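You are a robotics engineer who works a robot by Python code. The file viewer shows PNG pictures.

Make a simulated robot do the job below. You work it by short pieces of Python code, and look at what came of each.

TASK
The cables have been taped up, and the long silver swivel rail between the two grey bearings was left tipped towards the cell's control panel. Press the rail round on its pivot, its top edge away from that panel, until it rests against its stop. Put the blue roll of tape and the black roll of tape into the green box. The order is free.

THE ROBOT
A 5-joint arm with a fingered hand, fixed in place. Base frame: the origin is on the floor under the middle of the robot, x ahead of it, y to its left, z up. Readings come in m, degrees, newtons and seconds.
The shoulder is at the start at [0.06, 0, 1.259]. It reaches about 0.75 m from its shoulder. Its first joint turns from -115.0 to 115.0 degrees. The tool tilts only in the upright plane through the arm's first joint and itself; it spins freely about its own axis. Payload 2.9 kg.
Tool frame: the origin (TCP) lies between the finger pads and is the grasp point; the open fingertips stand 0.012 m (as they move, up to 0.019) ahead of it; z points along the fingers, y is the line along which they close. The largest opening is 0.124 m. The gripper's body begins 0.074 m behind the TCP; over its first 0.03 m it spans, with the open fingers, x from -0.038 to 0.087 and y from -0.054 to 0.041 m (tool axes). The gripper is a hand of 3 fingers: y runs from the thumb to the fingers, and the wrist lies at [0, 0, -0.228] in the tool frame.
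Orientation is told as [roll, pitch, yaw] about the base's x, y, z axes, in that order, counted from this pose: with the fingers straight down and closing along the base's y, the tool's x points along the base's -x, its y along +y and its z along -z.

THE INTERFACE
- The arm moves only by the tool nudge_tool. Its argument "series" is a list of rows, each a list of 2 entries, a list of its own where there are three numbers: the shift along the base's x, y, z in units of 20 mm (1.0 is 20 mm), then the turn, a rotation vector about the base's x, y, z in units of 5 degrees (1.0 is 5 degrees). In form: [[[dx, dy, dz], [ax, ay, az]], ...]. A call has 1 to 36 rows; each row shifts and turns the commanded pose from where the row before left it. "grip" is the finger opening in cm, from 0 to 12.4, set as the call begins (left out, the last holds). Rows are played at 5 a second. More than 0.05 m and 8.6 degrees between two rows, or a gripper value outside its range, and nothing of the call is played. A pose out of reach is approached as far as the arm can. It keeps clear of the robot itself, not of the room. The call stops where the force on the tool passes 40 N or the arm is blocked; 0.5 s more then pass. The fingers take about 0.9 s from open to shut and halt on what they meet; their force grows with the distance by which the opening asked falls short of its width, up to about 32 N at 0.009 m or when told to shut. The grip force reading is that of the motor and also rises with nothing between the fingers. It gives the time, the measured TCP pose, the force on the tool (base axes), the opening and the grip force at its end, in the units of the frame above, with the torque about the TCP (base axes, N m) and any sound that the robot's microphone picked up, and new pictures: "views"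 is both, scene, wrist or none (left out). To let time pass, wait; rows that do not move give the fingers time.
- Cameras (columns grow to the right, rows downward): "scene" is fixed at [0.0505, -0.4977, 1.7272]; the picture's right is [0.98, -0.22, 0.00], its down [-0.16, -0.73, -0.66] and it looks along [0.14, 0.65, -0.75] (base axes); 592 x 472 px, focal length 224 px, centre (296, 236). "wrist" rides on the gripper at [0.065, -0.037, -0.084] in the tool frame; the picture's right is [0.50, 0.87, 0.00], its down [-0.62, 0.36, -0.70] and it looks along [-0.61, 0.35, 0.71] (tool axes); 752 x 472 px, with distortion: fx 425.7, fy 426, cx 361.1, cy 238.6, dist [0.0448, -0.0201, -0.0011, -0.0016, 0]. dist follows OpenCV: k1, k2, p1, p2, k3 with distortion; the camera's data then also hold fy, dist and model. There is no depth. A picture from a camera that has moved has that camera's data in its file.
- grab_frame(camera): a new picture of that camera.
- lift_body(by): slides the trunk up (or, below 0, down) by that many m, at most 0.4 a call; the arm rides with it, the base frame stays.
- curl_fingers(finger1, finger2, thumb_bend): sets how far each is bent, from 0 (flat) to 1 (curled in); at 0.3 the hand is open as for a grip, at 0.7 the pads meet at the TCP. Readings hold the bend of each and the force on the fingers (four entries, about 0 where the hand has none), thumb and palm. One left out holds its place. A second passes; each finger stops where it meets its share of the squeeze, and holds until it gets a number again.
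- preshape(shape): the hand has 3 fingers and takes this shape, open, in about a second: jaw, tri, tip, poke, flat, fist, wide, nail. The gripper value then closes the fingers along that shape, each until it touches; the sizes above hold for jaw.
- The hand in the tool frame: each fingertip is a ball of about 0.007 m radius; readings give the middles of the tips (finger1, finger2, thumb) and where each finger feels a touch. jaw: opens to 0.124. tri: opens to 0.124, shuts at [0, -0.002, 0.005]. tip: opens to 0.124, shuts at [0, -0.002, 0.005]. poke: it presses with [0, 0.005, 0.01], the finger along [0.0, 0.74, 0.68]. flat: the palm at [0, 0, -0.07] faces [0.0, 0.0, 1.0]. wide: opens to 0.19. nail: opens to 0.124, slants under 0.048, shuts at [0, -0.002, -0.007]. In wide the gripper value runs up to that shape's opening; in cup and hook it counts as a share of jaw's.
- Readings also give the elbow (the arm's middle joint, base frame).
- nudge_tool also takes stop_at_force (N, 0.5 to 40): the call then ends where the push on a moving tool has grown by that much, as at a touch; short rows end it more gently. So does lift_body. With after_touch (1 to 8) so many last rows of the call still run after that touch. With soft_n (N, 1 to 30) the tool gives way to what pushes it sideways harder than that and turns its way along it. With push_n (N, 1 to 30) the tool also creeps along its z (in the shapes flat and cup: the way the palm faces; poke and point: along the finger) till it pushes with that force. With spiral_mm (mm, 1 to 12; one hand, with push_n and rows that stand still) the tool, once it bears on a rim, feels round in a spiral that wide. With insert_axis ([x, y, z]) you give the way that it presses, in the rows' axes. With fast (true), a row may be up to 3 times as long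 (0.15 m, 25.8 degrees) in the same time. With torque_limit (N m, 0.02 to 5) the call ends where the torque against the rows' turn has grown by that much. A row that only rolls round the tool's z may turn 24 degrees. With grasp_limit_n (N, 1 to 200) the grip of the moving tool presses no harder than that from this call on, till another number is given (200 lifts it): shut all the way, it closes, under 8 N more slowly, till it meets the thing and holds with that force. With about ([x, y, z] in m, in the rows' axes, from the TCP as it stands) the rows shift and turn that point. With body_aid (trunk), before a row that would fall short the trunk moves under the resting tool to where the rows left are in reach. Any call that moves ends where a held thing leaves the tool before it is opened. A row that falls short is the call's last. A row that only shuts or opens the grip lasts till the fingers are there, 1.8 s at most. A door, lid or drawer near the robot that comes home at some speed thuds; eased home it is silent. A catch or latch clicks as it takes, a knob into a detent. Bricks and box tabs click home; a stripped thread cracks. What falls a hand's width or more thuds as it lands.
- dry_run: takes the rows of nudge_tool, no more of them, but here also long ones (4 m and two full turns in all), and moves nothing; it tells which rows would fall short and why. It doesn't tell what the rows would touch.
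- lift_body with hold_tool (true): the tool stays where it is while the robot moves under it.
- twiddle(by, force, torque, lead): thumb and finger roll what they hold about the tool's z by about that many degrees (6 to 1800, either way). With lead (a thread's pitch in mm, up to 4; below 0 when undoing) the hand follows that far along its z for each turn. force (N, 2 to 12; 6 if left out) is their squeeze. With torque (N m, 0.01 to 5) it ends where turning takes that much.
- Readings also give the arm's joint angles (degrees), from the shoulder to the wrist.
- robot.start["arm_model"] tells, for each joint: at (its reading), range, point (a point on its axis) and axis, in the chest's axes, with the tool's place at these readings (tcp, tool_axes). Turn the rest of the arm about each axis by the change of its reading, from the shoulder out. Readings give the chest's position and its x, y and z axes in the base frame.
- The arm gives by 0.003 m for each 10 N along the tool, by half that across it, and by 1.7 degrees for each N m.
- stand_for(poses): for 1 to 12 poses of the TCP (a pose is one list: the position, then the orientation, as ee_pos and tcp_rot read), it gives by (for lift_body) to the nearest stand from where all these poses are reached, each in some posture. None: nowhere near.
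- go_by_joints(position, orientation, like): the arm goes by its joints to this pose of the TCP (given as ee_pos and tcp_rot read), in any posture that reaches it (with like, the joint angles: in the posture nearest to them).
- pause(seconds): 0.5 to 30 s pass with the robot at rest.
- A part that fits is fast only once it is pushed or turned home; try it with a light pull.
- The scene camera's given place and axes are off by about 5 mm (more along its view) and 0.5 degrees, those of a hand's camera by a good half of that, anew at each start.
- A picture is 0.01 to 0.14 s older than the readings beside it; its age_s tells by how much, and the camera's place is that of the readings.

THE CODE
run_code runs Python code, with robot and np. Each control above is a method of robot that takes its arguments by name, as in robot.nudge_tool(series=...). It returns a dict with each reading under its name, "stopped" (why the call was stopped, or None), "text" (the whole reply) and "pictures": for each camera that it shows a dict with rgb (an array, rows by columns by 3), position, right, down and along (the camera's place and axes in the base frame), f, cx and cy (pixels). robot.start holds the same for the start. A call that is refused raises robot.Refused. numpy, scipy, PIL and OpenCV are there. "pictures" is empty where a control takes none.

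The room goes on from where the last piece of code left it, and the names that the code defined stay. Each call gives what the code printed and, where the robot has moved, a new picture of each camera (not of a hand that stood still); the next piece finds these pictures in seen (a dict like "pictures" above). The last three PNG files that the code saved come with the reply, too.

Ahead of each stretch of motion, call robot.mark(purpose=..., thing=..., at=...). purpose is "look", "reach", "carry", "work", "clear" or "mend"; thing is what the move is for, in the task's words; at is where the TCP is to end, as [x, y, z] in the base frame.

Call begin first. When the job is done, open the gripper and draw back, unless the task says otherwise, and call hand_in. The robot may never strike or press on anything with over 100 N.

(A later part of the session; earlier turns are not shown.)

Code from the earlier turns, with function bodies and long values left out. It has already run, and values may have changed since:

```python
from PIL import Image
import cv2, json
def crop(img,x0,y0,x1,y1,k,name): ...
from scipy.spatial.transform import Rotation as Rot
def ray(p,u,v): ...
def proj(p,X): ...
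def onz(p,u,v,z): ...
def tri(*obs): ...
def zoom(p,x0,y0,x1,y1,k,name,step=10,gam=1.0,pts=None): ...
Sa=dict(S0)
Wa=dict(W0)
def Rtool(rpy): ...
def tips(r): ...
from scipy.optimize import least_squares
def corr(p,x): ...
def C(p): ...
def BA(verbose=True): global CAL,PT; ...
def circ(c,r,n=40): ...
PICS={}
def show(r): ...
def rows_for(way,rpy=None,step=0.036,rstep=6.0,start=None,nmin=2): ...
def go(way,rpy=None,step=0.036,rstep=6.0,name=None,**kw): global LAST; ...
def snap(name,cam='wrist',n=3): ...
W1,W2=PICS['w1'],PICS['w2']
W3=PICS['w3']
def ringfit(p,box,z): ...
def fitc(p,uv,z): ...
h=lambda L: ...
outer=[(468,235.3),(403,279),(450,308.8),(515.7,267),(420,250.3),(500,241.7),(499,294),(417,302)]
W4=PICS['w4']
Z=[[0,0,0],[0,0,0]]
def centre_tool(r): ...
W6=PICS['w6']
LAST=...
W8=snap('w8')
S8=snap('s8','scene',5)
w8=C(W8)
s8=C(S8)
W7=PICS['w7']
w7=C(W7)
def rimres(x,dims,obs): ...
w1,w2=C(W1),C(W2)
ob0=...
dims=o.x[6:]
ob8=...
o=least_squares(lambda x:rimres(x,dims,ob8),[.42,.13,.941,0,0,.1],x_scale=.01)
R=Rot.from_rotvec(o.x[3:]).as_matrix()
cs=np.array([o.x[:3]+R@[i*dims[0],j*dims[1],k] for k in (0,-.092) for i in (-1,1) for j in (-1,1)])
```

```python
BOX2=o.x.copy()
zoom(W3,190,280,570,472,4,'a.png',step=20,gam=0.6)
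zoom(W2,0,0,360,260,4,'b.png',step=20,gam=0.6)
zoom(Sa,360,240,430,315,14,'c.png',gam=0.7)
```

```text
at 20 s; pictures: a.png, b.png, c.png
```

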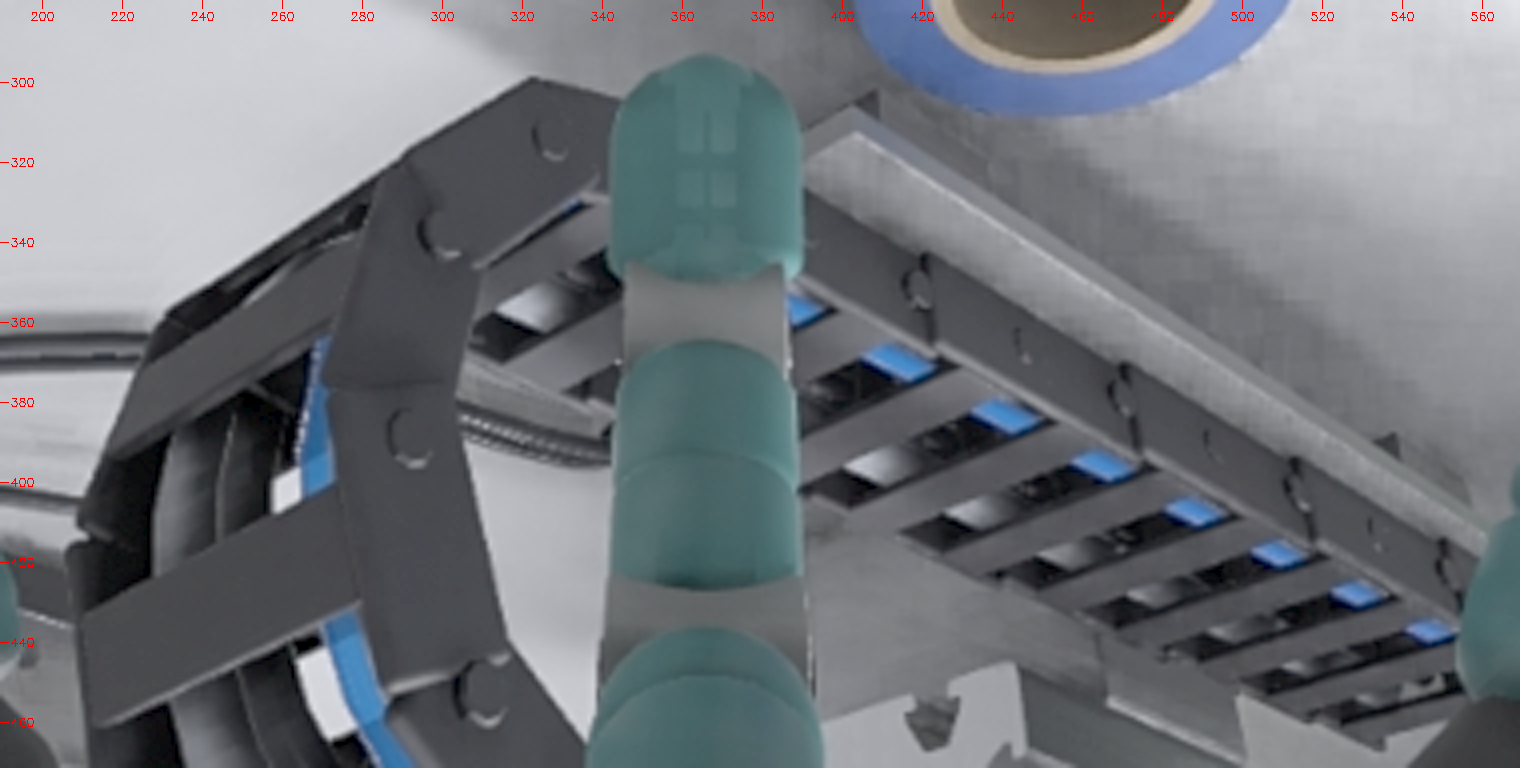

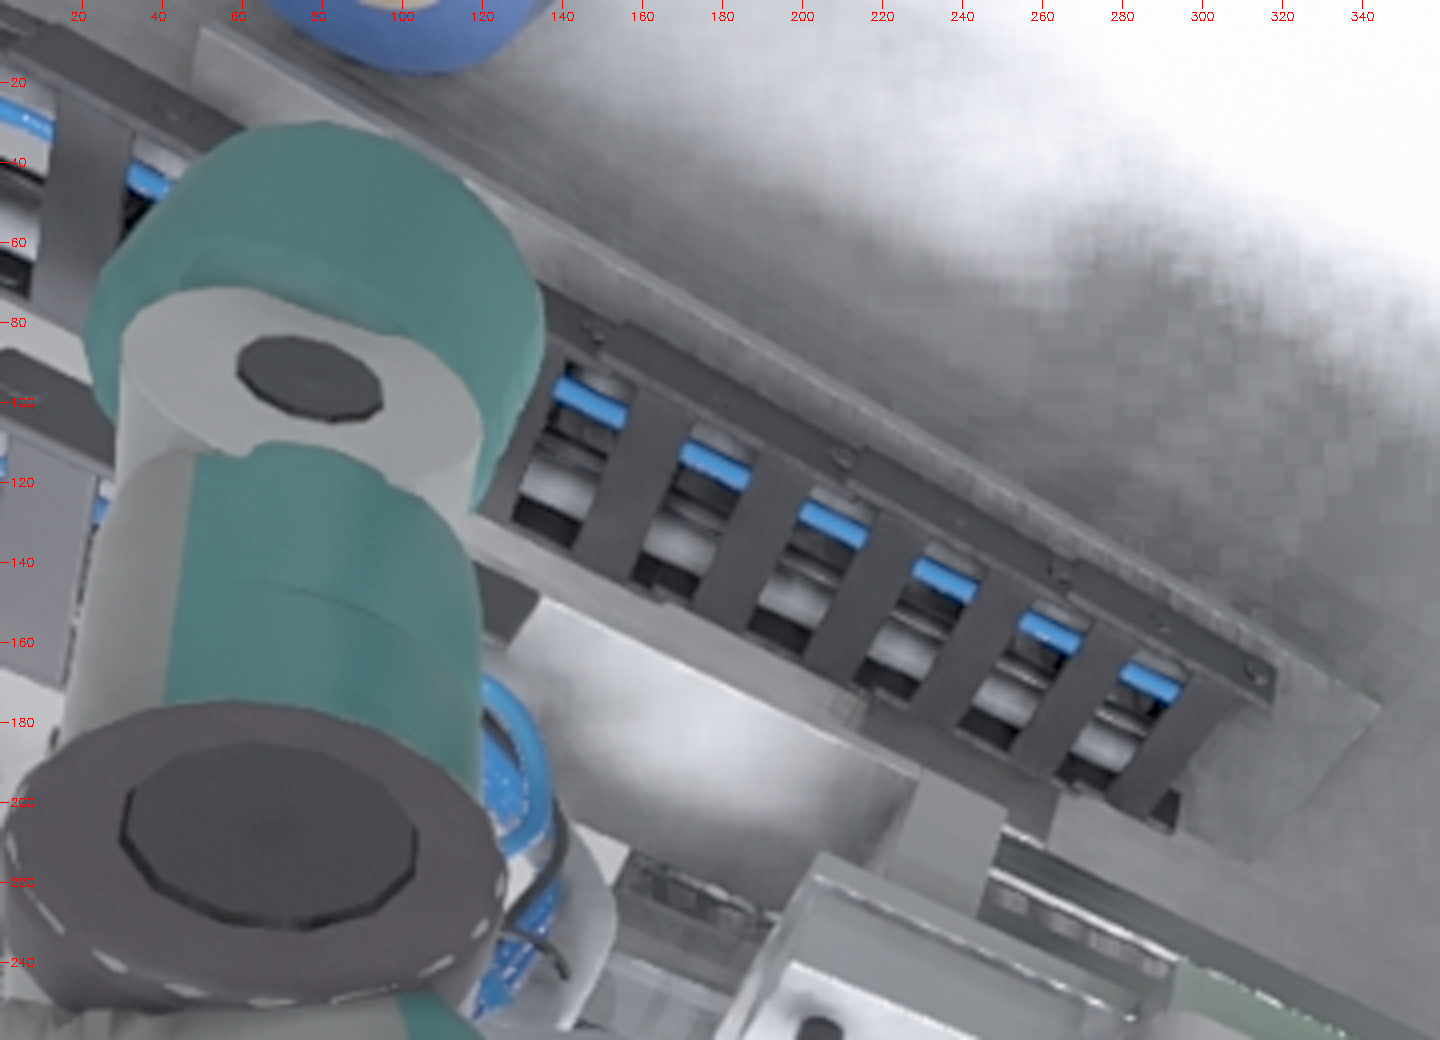

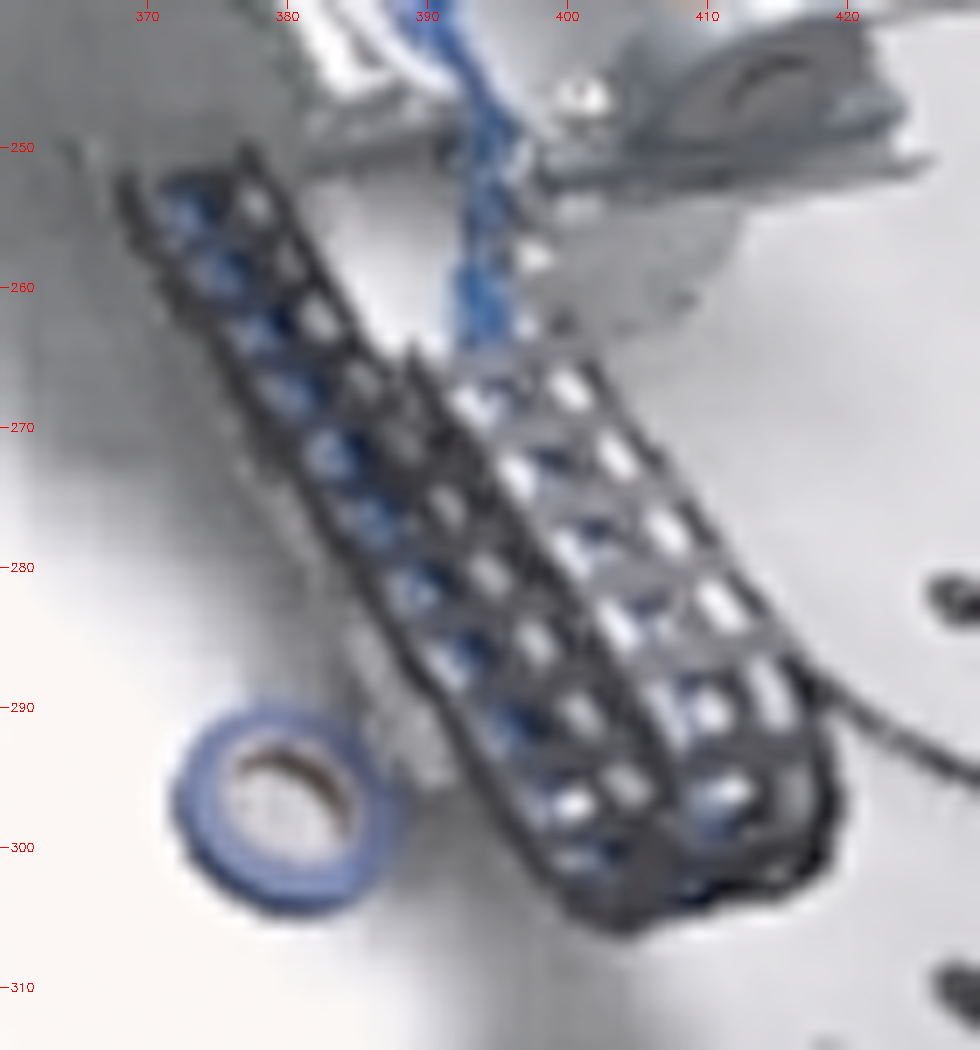

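```python
w3=C(W3);w6=C(W6);S=C(Sa)
X,e=tri((w2,313,168),(w6,74,82.3),(w7,30,113),(w1,151,87));print(X,e)
def onx(p,u,v,x):
    o,d=ray(p,u,v); return o+d*(x-o[0])/d[0]
for u,v in [(418,351),(327,314),(299,338),(292,389),(310,452),(323,299),(272,375),(285,455)]: print(onx(w3,u,v,X[0]).round(3))
for u,v in [(389,264),(407,290),(404,306),(408,300)]: print('scene',onx(S,u,v,X[0]).round(3))
# thumb joints in the tool frame
def tool_ray(p,r,u,v):
    o,d=ray(p,u,v);R=Rtool(r['tcp_rot']);return R.T@(o-r['ee_pos']),R.T@d
for nm,uvs in [('open',[(67,208),(77.5,94)]),('87',[(41.5,210),(150,127.5)]),('hold',[(63,208),(187,144)])]:
    for u,v in uvs:
        o_,d_=tool_ray(w8,LAST,u,v); print(nm,(o_+d_*(0.0095-o_[0])/d_[0]).round(4))
zoom(PICS['s8'],320,150,390,250,10,'a.png')
```

```text
[0.5362 0.052  0.8872] [0.0009, 0.0016, 0.0016, 0.0018]
[ 0.536 -0.152  0.897]
[ 0.536 -0.219  0.905]
[ 0.536 -0.233  0.924]
[ 0.536 -0.233  0.947]
[ 0.536 -0.222  0.966]
[ 0.536 -0.222  0.898]
[ 0.536 -0.243  0.945]
[ 0.536 -0.233  0.97 ]
scene [ 0.536 -0.079  0.983]
scene [ 0.536 -0.204  0.994]
scene [ 0.536 -0.232  0.922]
scene [ 0.536 -0.229  0.966]
open [ 0.0095 -0.054  -0.0387]
open [ 0.0095 -0.0632 -0.0139]
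87 [ 0.0095 -0.0563 -0.0405]
87 [ 0.0095 -0.0511 -0.0144]
hold [ 0.0095 -0.0544 -0.039 ]
hold [ 0.0095 -0.0445 -0.0145]
at 20 s; pictures: a.png
```

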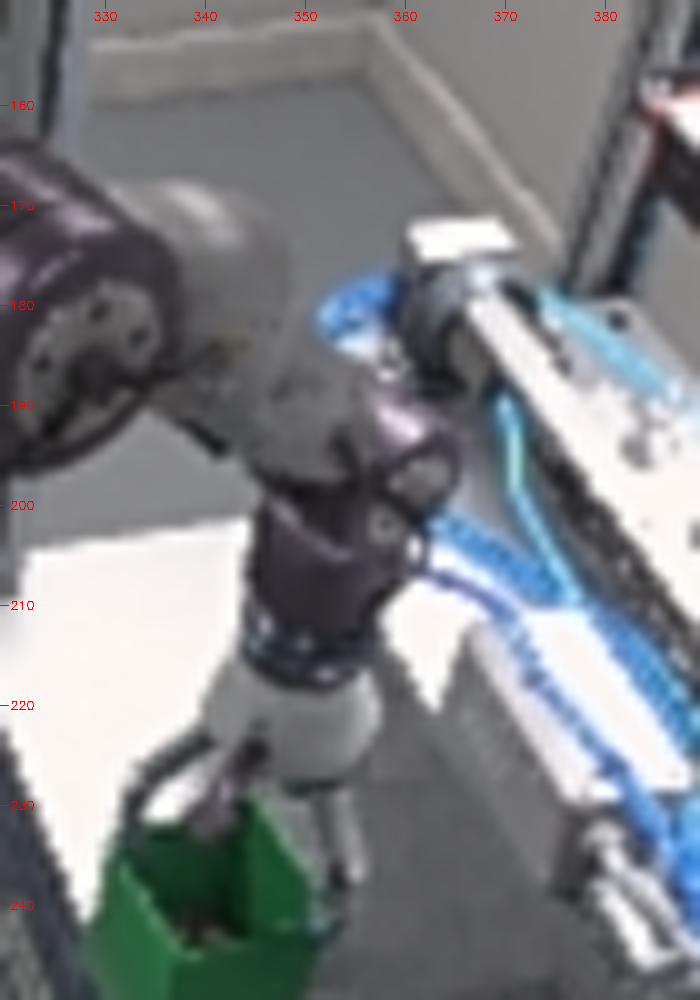

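```python
w4=C(W4)
print(fitc(w4,h([(1020,721),(860,797),(1000,857),(1100,835),(920,738),(1120,745),(900,835)]),.868), fitc(w3,outer,.868))
robot.mark(purpose='reach',thing='blue roll of tape',at=[0.489,-0.153,0.867])
p=np.array(LAST['ee_pos'])
r=go([[p[0],p[1]-0.003,0.985],[0.437,0.05,1.0],[0.447,-0.07,0.98],[0.474,-0.142,0.935],[0.484,-0.151,0.905]],[0,0,30],name='w9')
print(r['fingertips'])
W9=PICS['w9']
Image.fromarray(cv2.resize(W9['rgb'],None,fx=2,fy=2,interpolation=cv2.INTER_CUBIC)).save('a.png')
```

```text
[ 0.4979 -0.157   0.868   0.0302  0.0017] [ 4.985e-01 -1.576e-01  8.680e-01  3.100e-02  4.000e-04]
{'t': 24.0, 'stopped': None, 'ee_pos': [0.4857, -0.1544, 0.9073], 'tcp_rot': [0.1, 0.2, 29.5], 'ft_force': [-0.2, 0.1, -0.2], 'ft_torque': [-0.01, -0.01, 0.03], 'gripper_width': 0.0878, 'finger_force': 0.1, 'finger forces': [0.0, 0.0, 0.1, 0.0, 0.1, 0.0], 'bend': [0.42, 0.42, 0.41], 'joint angles': [20.0, 55.2, 0.0, 76.3, 0.0, 48.7, -139.5]}
[[0.0434, 0.0254, 0.0035], [-0.0428, 0.0248, 0.0054], [-0.0001, -0.0495, 0.0057]]
at 24 s; pictures: scene, wrist, a.png
```

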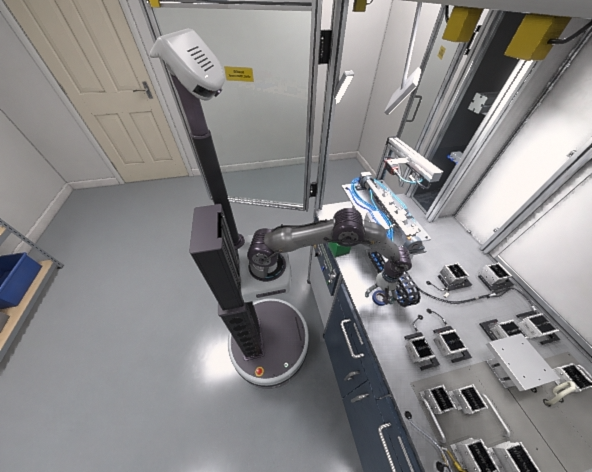

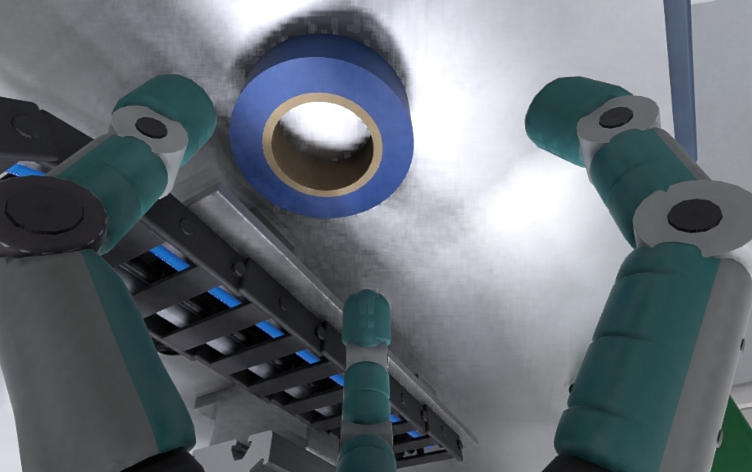

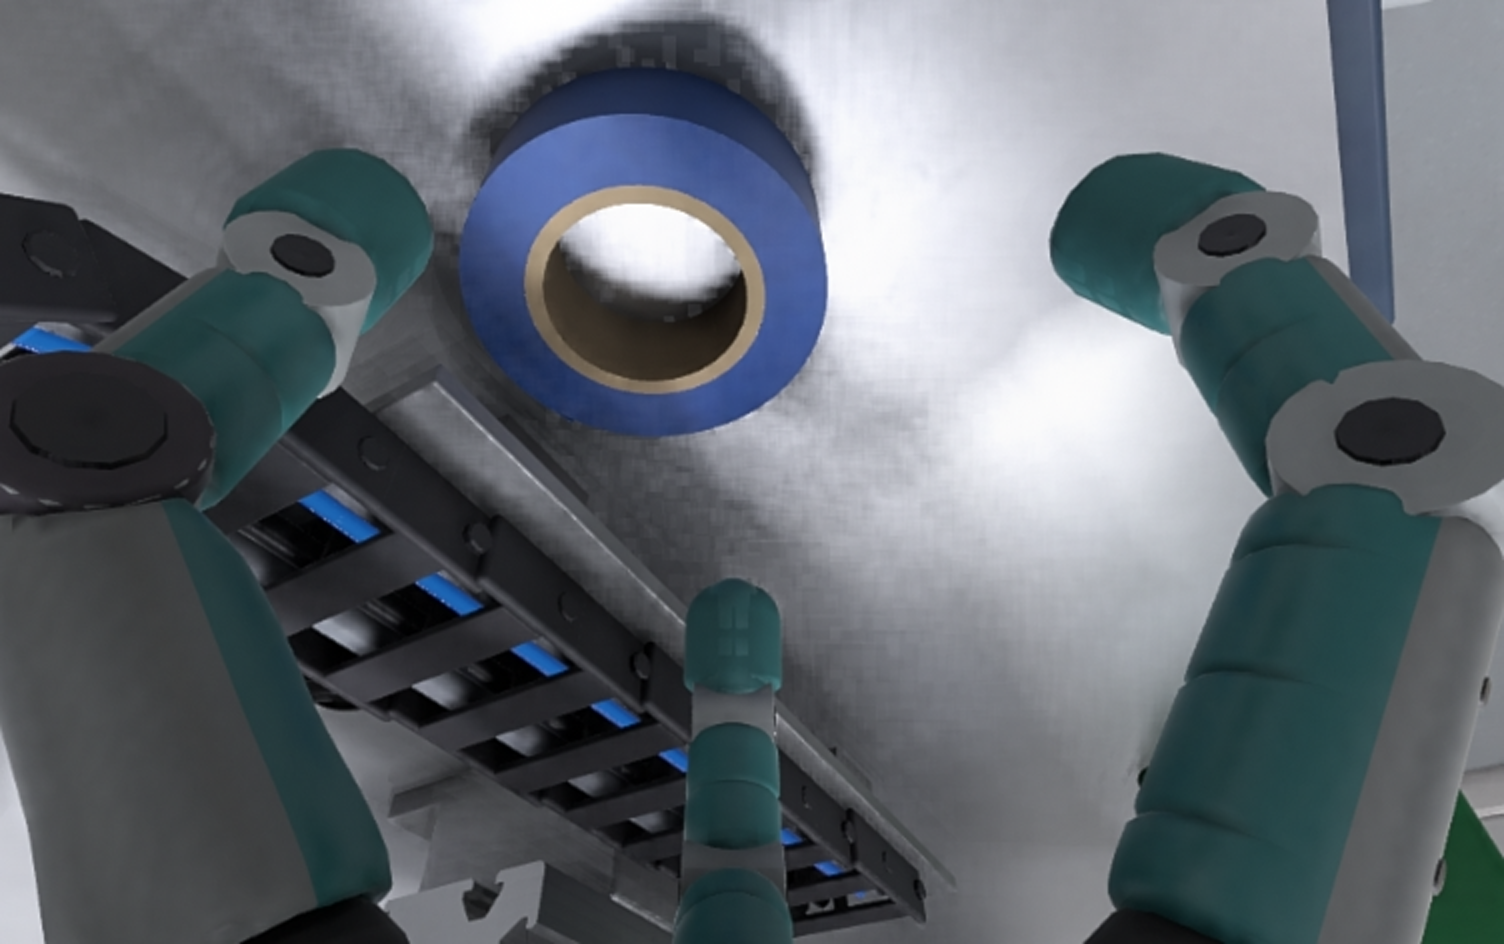

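```python
w9=C(W9)
bl=h([(640,114),(461,270),(650,437),(828,285),(505,160),(775,168),(515,380),(790,378)])
for z in (.866,.868,.87): print(fitc(w9,bl,z),ringfit(w9,(255,85,390,205),z)[0])
print('plate corner',tri((w9,219,189.5),(w3,403.5,312.5),(w2,50,6.5)))
print('pins',tri((w9,238.5,268),(w3,418,351)),tri((w9,25,126),(w3,327,314)),tri((w9,320,332),(w3,470,377)))
print(tips(LAST))
```

```text
[ 4.986e-01 -1.551e-01  8.660e-01  3.100e-02  3.000e-04] [ 0.4986 -0.1553  0.866   0.0188  0.0009]
[ 4.977e-01 -1.561e-01  8.680e-01  3.050e-02  3.000e-04] [ 0.4978 -0.1563  0.868   0.0185  0.0009]
[ 4.969e-01 -1.571e-01  8.700e-01  3.000e-02  3.000e-04] [ 0.4969 -0.1573  0.87    0.0182  0.0009]
plate corner (array([ 0.5324, -0.1655,  0.8787]), [0.0005, 0.0008, 0.0003])
pins (array([ 0.5454, -0.1389,  0.8871]), [0.0003, 0.0003]) (array([ 0.5442, -0.212 ,  0.8977]), [0.0002, 0.0002]) (array([ 0.5449, -0.0861,  0.8846]), [0.0001, 0.0001])
[[ 0.43540575 -0.15366467  0.90399585]
 [ 0.510718   -0.11174062  0.90179393]
 [ 0.51013949 -0.19743459  0.9015133 ]]
at 24 s; pictures: none, as the robot has not moved
```

```python
robot.mark(purpose='reach',thing='blue roll of tape',at=[0.491,-0.153,0.867])
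r=go([[0.492,-0.1535,0.885],[0.4925,-0.1535,0.8685]],[0,0,30],step=0.014,stop_at_force=6)
if r['stopped'] is None and 0.864<r['ee_pos'][2]<0.8685:
    r=robot.nudge_tool(series=[Z]*7,grip=0,grasp_limit_n=12); LAST=r; print(r['text'])
```

```text
{'t': 26.2, 'stopped': None, 'ee_pos': [0.4916, -0.1505, 0.8678], 'tcp_rot': [0.2, 0.2, 30.1], 'ft_force': [0.2, 0.9, -0.4], 'ft_torque': [-0.03, 0.0, 0.0], 'gripper_width': 0.0878, 'finger_force': 0.2, 'finger forces': [0.0, 0.1, 0.0, 0.0, 0.0, 0.0], 'bend': [0.42, 0.42, 0.41], 'joint angles': [19.5, 61.5, 0.0, 73.2, 0.0, 45.5, -139.5]}
t: 28.7
ee_pos: [0.4915, -0.1509, 0.8682]
tcp_rot: [0.1, 0.2, 30.1]
ft_force: [0.4, 0.5, 0.9]
mean force: [0.05, 0.01, 0.05]
ft_torque: [0.04, -0.04, -0.01]
gripper_width: 0.0574
finger_force: 12.0
shape: jaw
bend: [0.56, 0.52, 0.49]
finger forces: [8.9, 10.5, 0.0, 0.0, 10.3, 0.0]
fingertips: [[0.0248, 0.0131, 0.0047], [-0.0298, 0.0176, 0.0052], [0.0006, -0.0383, 0.0049]]
touch: [[0.0205, 0.0106, 0.0058], [-0.0281, 0.0154, 0.0056], [-0.0011, -0.0347, 0.0057]]
joint angles: [19.5, 61.4, 0.0, 73.3, 0.0, 45.5, -139.5]
elbow: [0.32, -0.0925, 1.232]
joints allow a turn about the tool's z of: [310.0, -30.0]
trunk travel left (down, up): [-0.66, 0.33]
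chest position: [0.0009, 0.001, 1.1197]
chest axes: [[1.0, 0.0, -0.0011], [0.0, 1.0, -0.0004], [0.0011, 0.0004, 1.0]]
at 29 s; pictures: scene, wrist
```

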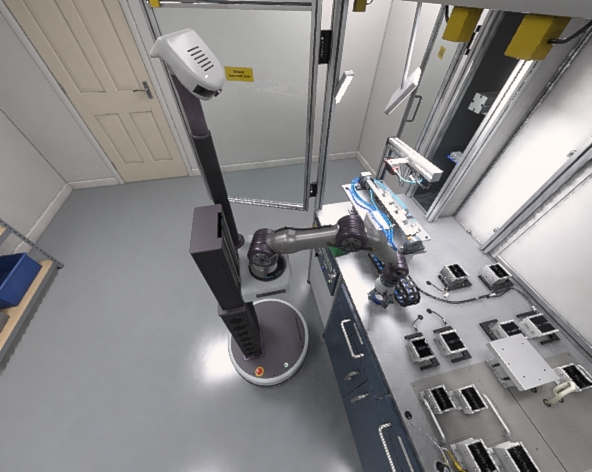

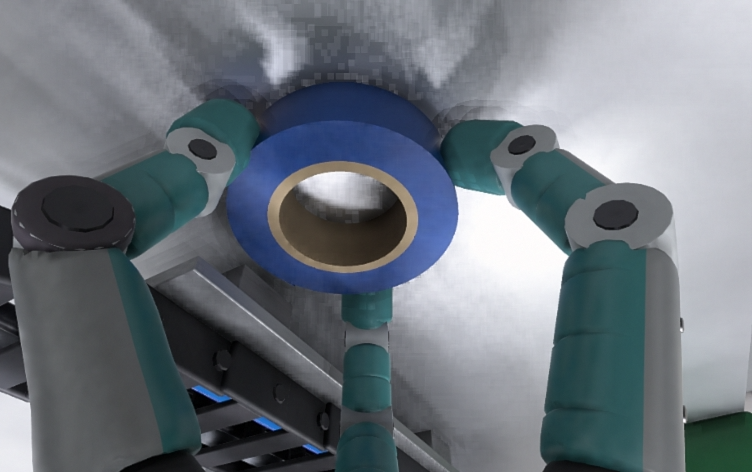

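```python
W10=snap('w10');w10=C(W10)
zoom(W10,200,60,490,320,4,'a.png',step=20)
def ringpts(p,box):
    x0,y0,x1,y1=box; im=p['rgb'][y0:y1,x0:x1].astype(float)
    g=cv2.resize(im[...,0]-im[...,2],None,fx=4,fy=4,interpolation=cv2.INTER_CUBIC)
    m=(g>5).astype(np.uint8); m=cv2.morphologyEx(m,cv2.MORPH_OPEN,np.ones((5,5),np.uint8))
    cs,_=cv2.findContours(m,cv2.RETR_EXTERNAL,cv2.CHAIN_APPROX_NONE); c=max(cs,key=cv2.contourArea)[::12,0]
    return (c+.5)/4-.5+[x0,y0]
def fit3(p,rings,x0):
    def f(x):
        n=np.array([x[3],x[4],1.]);n/=np.linalg.norm(n);res=[]
        for uv,rad in rings:
            for u,v in uv:
                o,d=ray(p,u,v);X=o+d*((x[:3]-o)@n)/(d@n);res.append(np.linalg.norm(X-x[:3])-rad)
        return np.array(res)*1000
    o=least_squares(f,list(x0)+[0,0],x_scale=.01);return o.x.round(4),np.degrees(o.x[3:]).round(1),np.abs(o.fun).mean().round(3)
uv9=ringpts(w9,(255,85,390,205));f9=fitc(w9,uv9,.868);print(f9,fit3(w9,[(uv9,f9[3])],f9[:3]))
uv10=ringpts(w10,(255,150,430,285));print(fit3(w10,[(uv10,f9[3])],[.497,-.155,.868]))
print(centre_tool(LAST),tips(LAST))
```

```text
[ 0.4979 -0.1562  0.868   0.0198  0.    ] (array([ 0.4977, -0.1564,  0.8683,  0.0018, -0.001 ]), array([ 0.1, -0.1]), np.float64(0.025))
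(array([ 0.4967, -0.1513,  0.8679,  0.0174, -0.0023]), array([ 1. , -0.1]), np.float64(0.028))
(array([-0.00555563, -0.00477579]), np.float64(0.03025410683412758)) [[ 0.46345636 -0.15200502  0.86360947]
 [ 0.50843462 -0.12072963  0.86292674]
 [ 0.51016946 -0.18433745  0.86323529]]
at 29 s; pictures: a.png
```

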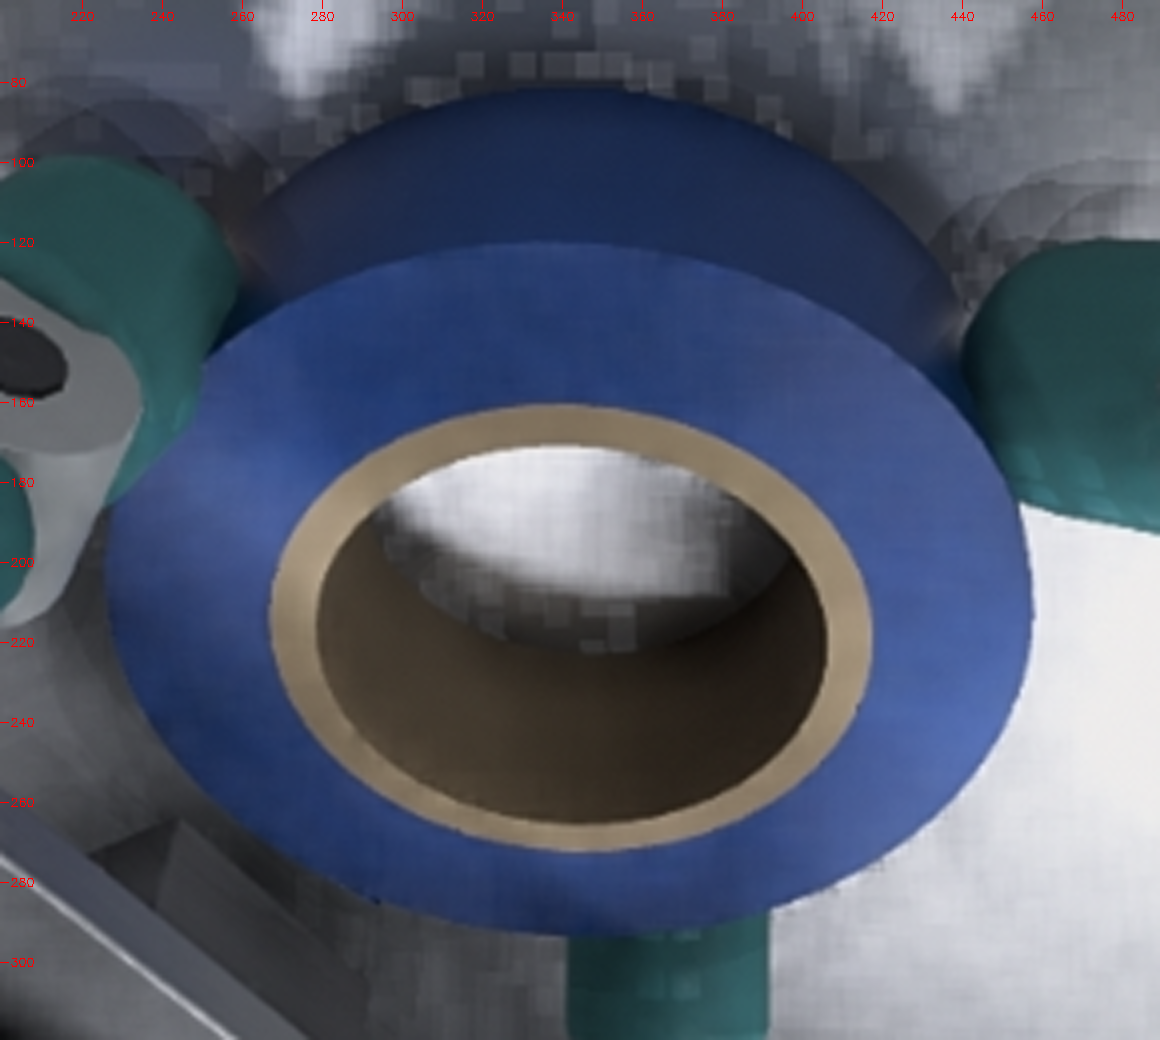

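```python
offb=np.array([0.006,-0.001,0]); tgt=np.array([BOX2[0],BOX2[1],0.961])-offb
robot.mark(purpose='carry',thing='blue roll of tape',at=tgt.round(4).tolist())
r=go([[0.484,-0.147,0.91],[0.445,-0.07,0.975],[0.422,0.05,0.995],[tgt[0],tgt[1]-0.002,0.985]],[0,0,30],name='w11')
print(r['fingertips'],r.get('touch'))
W11=PICS['w11'];w11=C(W11)
uv=ringpts(w11,(255,150,430,285));print(fit3(w11,[(uv,f9[3])],np.array(r['ee_pos'])+offb))
def rimpts(x,n=20):
    R=Rot.from_rotvec(x[3:6]).as_matrix();t=np.linspace(-1,1,n);a,b=dims
    L=[[a*k,b*sg,0] for k in t for sg in (-1,1)]+[[a*sg,b*k,0] for k in t for sg in (-1,1)]
    return x[:3]+np.array(L)@R.T
zoom(W11,120,0,620,330,3,'a.png',step=20,pts=proj(w11,rimpts(BOX2)))
```

```text
{'t': 32.7, 'stopped': None, 'ee_pos': [0.4173, 0.1316, 0.9827], 'tcp_rot': [-0.2, -0.4, 30.0], 'ft_force': [-0.1, 0.0, -0.4], 'ft_torque': [0.01, 0.04, -0.01], 'gripper_width': 0.0572, 'finger_force': 12.1, 'finger forces': [8.4, 11.2, 0.0, 0.0, 11.4, 0.0], 'bend': [0.57, 0.52, 0.5], 'joint angles': [-20.0, 33.9, 0.0, 100.1, 0.0, 45.4, -100.0]}
['touch: [[0.0207, 0.0111, 0.005], [-0.0282, 0.015, 0.0052], [-0.0011, -0.0347, 0.005]]']
[[0.0248, 0.0131, 0.0047], [-0.0298, 0.0176, 0.0052], [0.0006, -0.0383, 0.0049]] [[0.0207, 0.0111, 0.005], [-0.0282, 0.015, 0.0052], [-0.0011, -0.0347, 0.005]]
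(array([ 0.4219,  0.1321,  0.9835,  0.0056, -0.005 ]), array([ 0.3, -0.3]), np.float64(0.03))
at 33 s; pictures: scene, wrist, a.png
```

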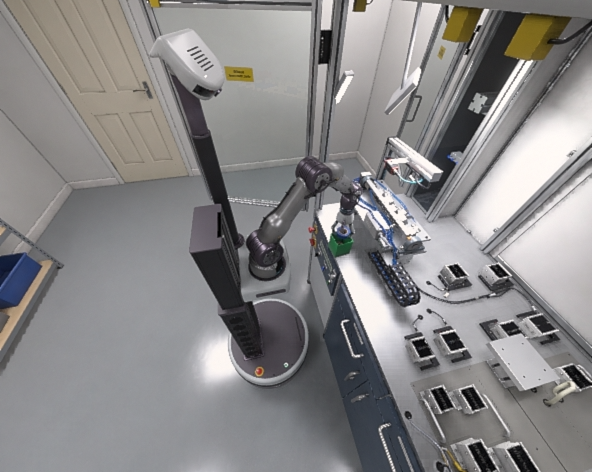

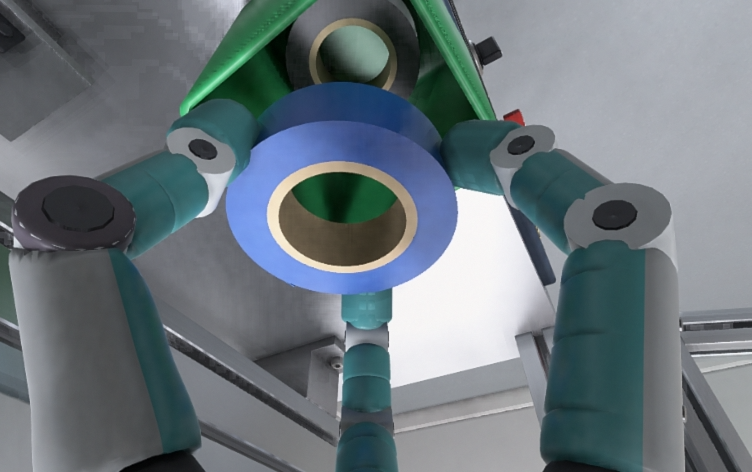

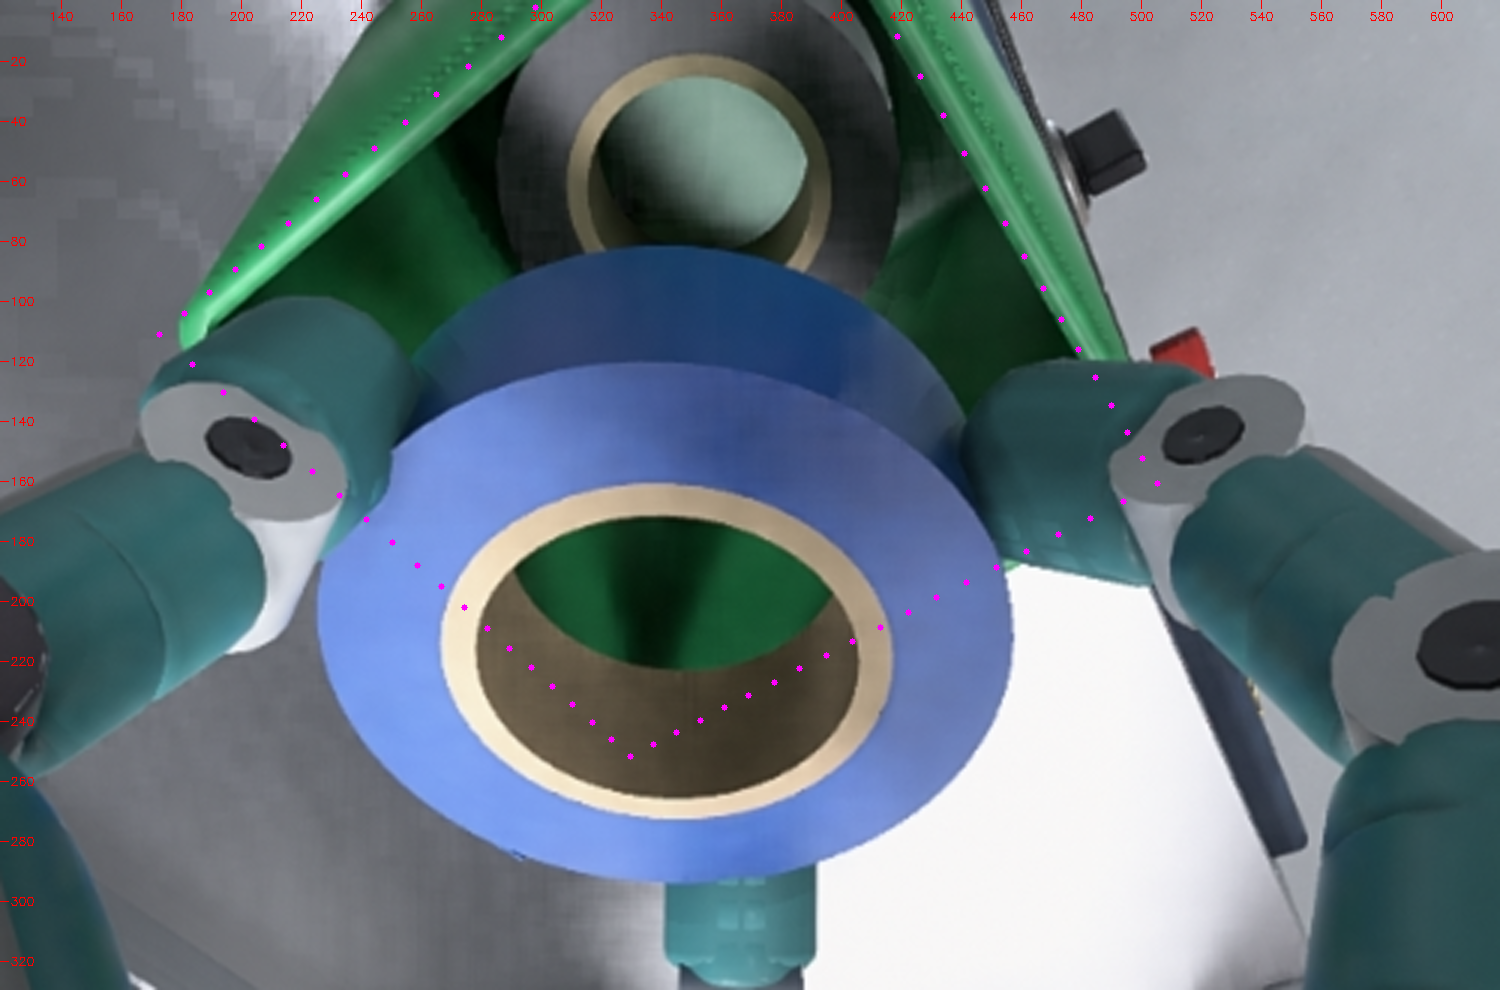

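```python
p=np.array(LAST['ee_pos'])
r=go([[p[0]+0.0005,p[1]+0.001,0.9595]],None,step=0.012,stop_at_force=4)
if r['stopped'] is None and 0.958<r['ee_pos'][2]<0.963:
    robot.mark(purpose='clear',thing='blue roll of tape',at=r['ee_pos'])
    r=robot.curl_fingers(finger1=0.53,finger2=0.485,thumb_bend=0.46); LAST=r; print(r['text'])
```

```text
{'t': 34.1, 'stopped': None, 'ee_pos': [0.4178, 0.1308, 0.9596], 'tcp_rot': [-0.2, -0.4, 30.0], 'ft_force': [-0.2, -0.2, -1.0], 'ft_torque': [0.01, -0.01, 0.01], 'gripper_width': 0.057, 'finger_force': 11.9, 'finger forces': [7.4, 11.2, 0.0, 0.0, 11.5, 0.0], 'bend': [0.56, 0.52, 0.5], 'joint angles': [-20.0, 36.8, 0.0, 101.5, 0.0, 41.1, -100.1]}
['touch: [[0.0213, 0.0105, 0.0047], [-0.028, 0.0154, 0.0047], [-0.0009, -0.035, 0.0052]]']
t: 35.1
ee_pos: [0.4177, 0.1308, 0.9598]
tcp_rot: [-0.2, -0.4, 30.0]
ft_force: [-0.3, -0.3, 0.3]
mean force: [0.31, -0.13, 0.03]
ft_torque: [0.06, 0.01, 0.0]
gripper_width: 0.0534
finger_force: 0.0
shape: fingers
bend: [0.53, 0.47, 0.45]
finger forces: [0.1, 0.1, 0.0, 0.0, 0.1, 0.1]
fingertips: [[0.0293, 0.0171, 0.0047], [-0.0364, 0.0213, 0.005], [0.0003, -0.0453, 0.0051]]
joint angles: [-20.0, 36.8, 0.0, 101.5, 0.0, 41.1, -100.0]
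elbow: [0.2531, 0.0702, 1.3365]
trunk travel left (down, up): [-0.66, 0.33]
chest position: [0.0006, 0.0017, 1.1191]
chest axes: [[1.0, 0.0, -0.0007], [0.0, 1.0, -0.0016], [0.0007, 0.0016, 1.0]]
at 35 s; pictures: scene, wrist
```

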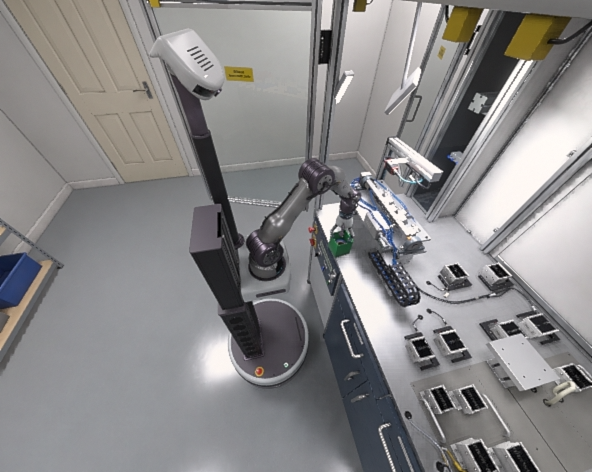

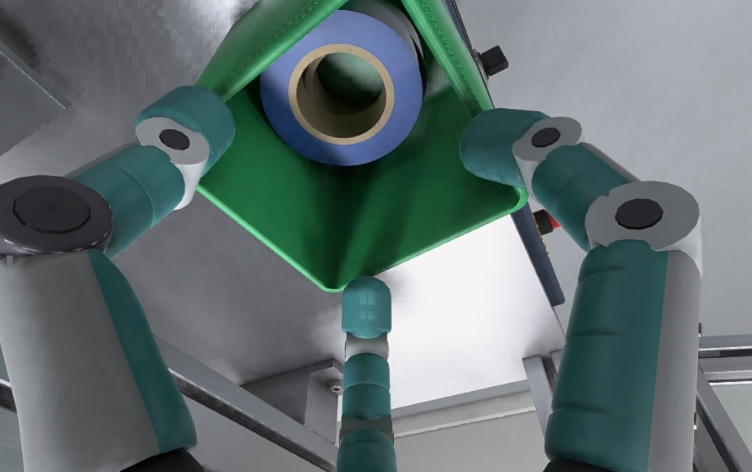

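```python
W12=snap('w12');w12=C(W12)
zoom(W12,120,0,620,330,2,'c.png',step=20,pts=proj(w12,rimpts(BOX2)))
zoom(W1,150,270,460,430,5,'a.png',step=20,gam=1.3)
zoom(Wa,120,170,430,330,5,'b.png',step=20,gam=2.5)
```

```text
at 35 s; pictures: c.png, a.png, b.png
```

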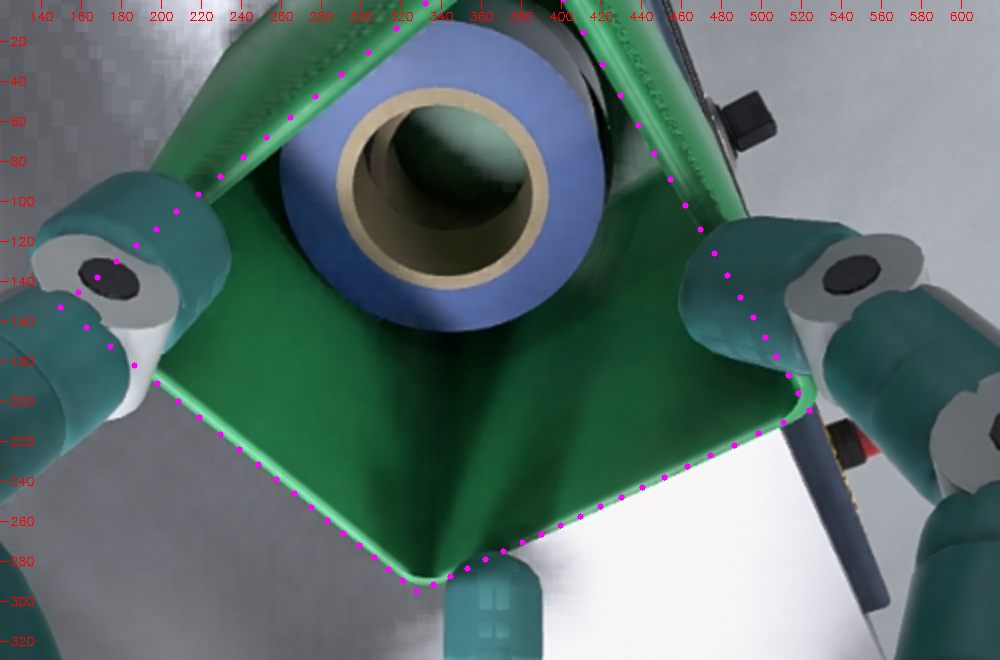

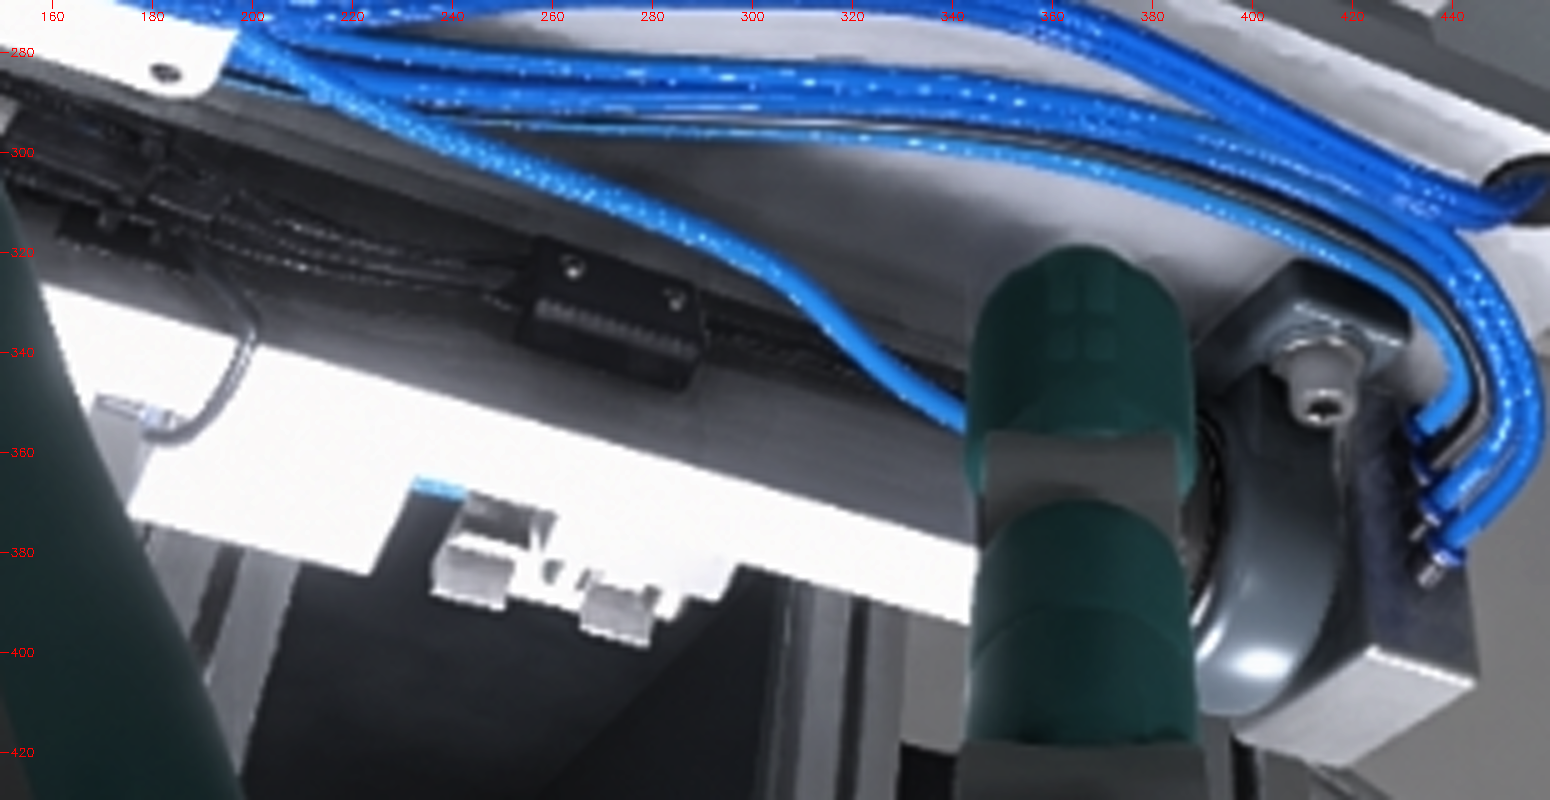

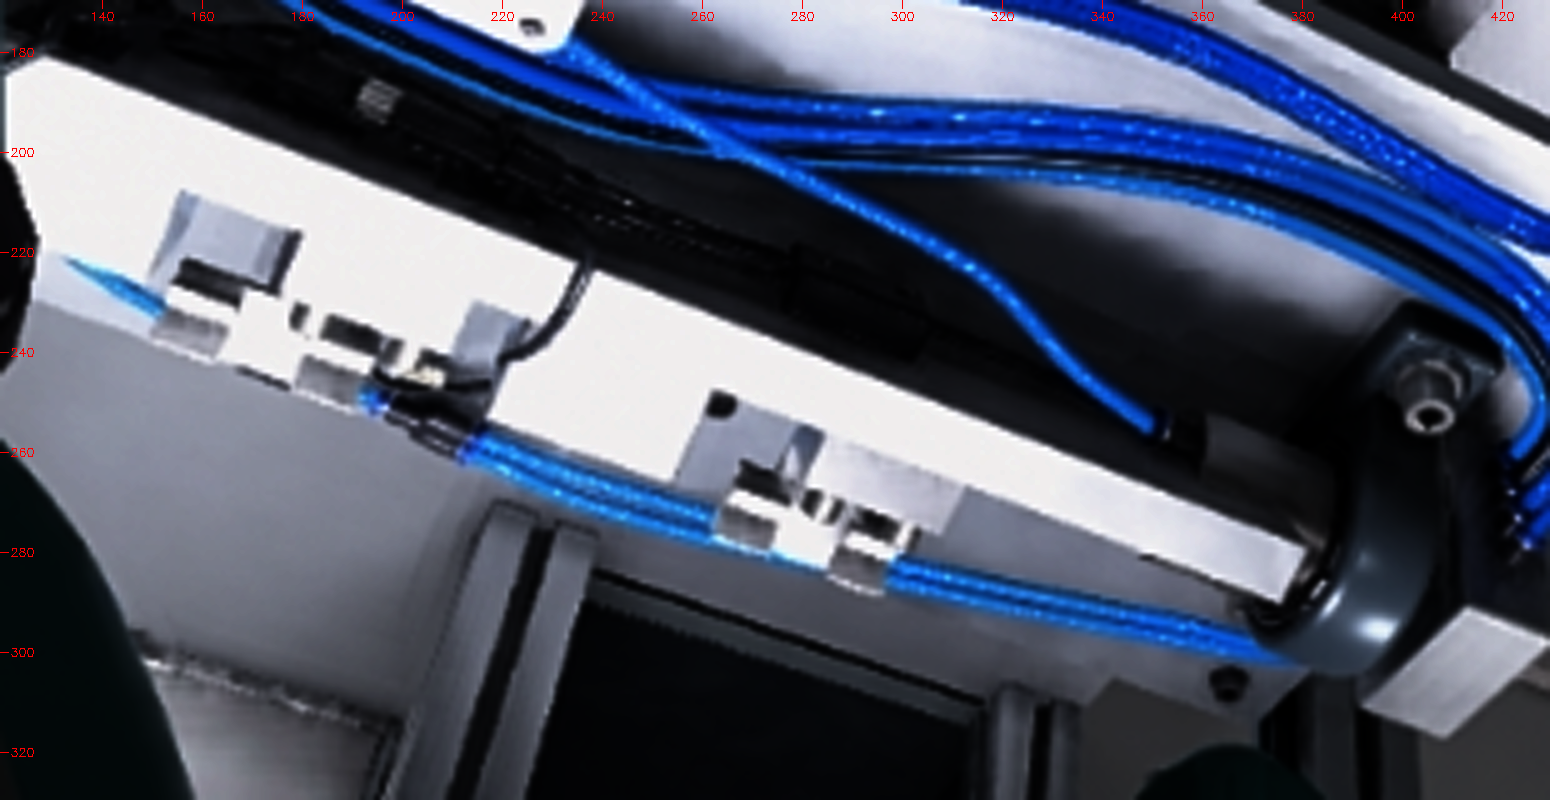

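```python
wa=C(Wa);w1=C(W1);w2=C(W2)
def line(obs,y0=0.15):
    def f(x):
        P0=np.array([x[0],y0,x[1]]);d=np.array([x[2],1,0]);res=[]
        for p,uv in obs:
            for u,v in uv:
                o,r_=ray(p,u,v);n=np.cross(r_,d);n/=np.linalg.norm(n);res.append((P0-o)@n*1000)
        return np.r_[res,x[2]*30]
    o=least_squares(f,[.6,1.08,0],x_scale=.01);return o.x.round(4),o.fun.round(1)
print('A',line([(wa,[(130,181.5),(240,223.5),(380,278.7)]),(w1,[(160,327),(345,379)]),(w2,[(185,389),(340,433)])]))
print('B',line([(wa,[(312,266.5),(376,290)]),(w1,[(297,382),(345,394)])]))
for n,ob in [('blockA far -y',[(wa,217,254),(w1,176,373.5)]),('blockA far +y',[(wa,254,266),(w1,223,384.5)]),('blockA near +y',[(wa,262,247.7),(w1,232.5,365)]),
 ('grip body near',[(wa,312,266.5),(w1,297,382)]),('grip body far',[(wa,308,276),(w1,293.5,389.5)]),
 ('jaw1 tip',[(wa,263,276.5),(w1,236.5,388)]),('jaw2 tip',[(wa,296,288),(w1,279,398.5)]),('connector',[(wa,195,189.5),(w2,318,392)]),
 ('clip corner',[(wa,302.5,241.5),(w1,286,347.5),(w2,434,443)]),('wire over edge',[(wa,236,222),(w1,199,338)]),
 ('blk near -y',[(wa,412.5,291),(w1,423.7,399)]),('blk near +y',[(wa,429.5,298),(w1,444.5,406.3)]),('blk far +y',[(wa,408.5,317),(w1,418,423)]),('blk far -y',[(wa,391.5,310),(w1,397,416.5)])]:
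    print(n,tri(*ob))
A=line([(wa,[(130,181.5),(240,223.5),(380,278.7)]),(w1,[(160,327),(345,379)]),(w2,[(185,389),(340,433)])])[0]
for y in np.arange(-0.05,0.36,0.05): print(round(y,2),proj(S,[A[0],y,A[1]]).round(1),proj(wa,[A[0],y,A[1]]).round(0),proj(w2,[A[0],y,A[1]]).round(0))
zoom(Sa,385,205,435,265,20,'a.png',step=5,gam=3.0)
```

```text
A (array([0.6084, 1.0828, 0.005 ]), array([-0.4,  0.4,  0. ,  0. , -0.2,  0.5, -0.4,  0.2]))
B (array([ 0.6239,  1.0903, -0.008 ]), array([-0. ,  0. , -0.2,  0.2, -0.2]))
blockA far -y (array([0.6514, 0.1663, 1.0953]), [0.0003, 0.0003])
blockA far +y (array([0.6485, 0.2068, 1.0965]), [0.0002, 0.0002])
blockA near +y (array([0.6222, 0.2051, 1.0909]), [0.0001, 0.0001])
grip body near (array([0.6227, 0.2651, 1.0907]), [0.0002, 0.0002])
grip body far (array([0.643 , 0.2699, 1.0879]), [0.0002, 0.0002])
jaw1 tip (array([0.6766, 0.2256, 1.0831]), [0.0003, 0.0003])
jaw2 tip (array([0.6759, 0.2686, 1.0836]), [0.0, 0.0])
connector (array([0.6148, 0.1205, 1.053 ]), [0.0003, 0.0003])
clip corner (array([0.618 , 0.2479, 1.0638]), [0.0005, 0.0005, 0.0009])
wire over edge (array([0.6067, 0.17  , 1.0841]), [0.0004, 0.0004])
blk near -y (array([0.6132, 0.3996, 1.0782]), [0.0003, 0.0003])
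blk near +y (array([0.6114, 0.4244, 1.0807]), [0.0003, 0.0003])
blk far +y (array([0.6589, 0.4248, 1.0809]), [0.0002, 0.0002])
blk far -y (array([0.6584, 0.3972, 1.08  ]), [0.0, 0.0])
-0.05 [[410.6 239.3]] [[-17. 125.]] [[ 70. 360.]]
0.0 [[403.6 230. ]] [[ 50. 151.]] [[157. 383.]]
0.05 [[397.1 221.3]] [[111. 174.]] [[232. 403.]]
0.1 [[391.  213.3]] [[167. 196.]] [[296. 420.]]
0.15 [[385.3 205.8]] [[217. 215.]] [[352. 436.]]
0.2 [[379.9 198.7]] [[263. 233.]] [[402. 450.]]
0.25 [[374.9 192.1]] [[306. 249.]] [[447. 462.]]
0.3 [[370.2 185.9]] [[345. 264.]] [[487. 474.]]
0.35 [[365.8 180.1]] [[381. 279.]] [[523. 484.]]
at 35 s; pictures: a.png
```

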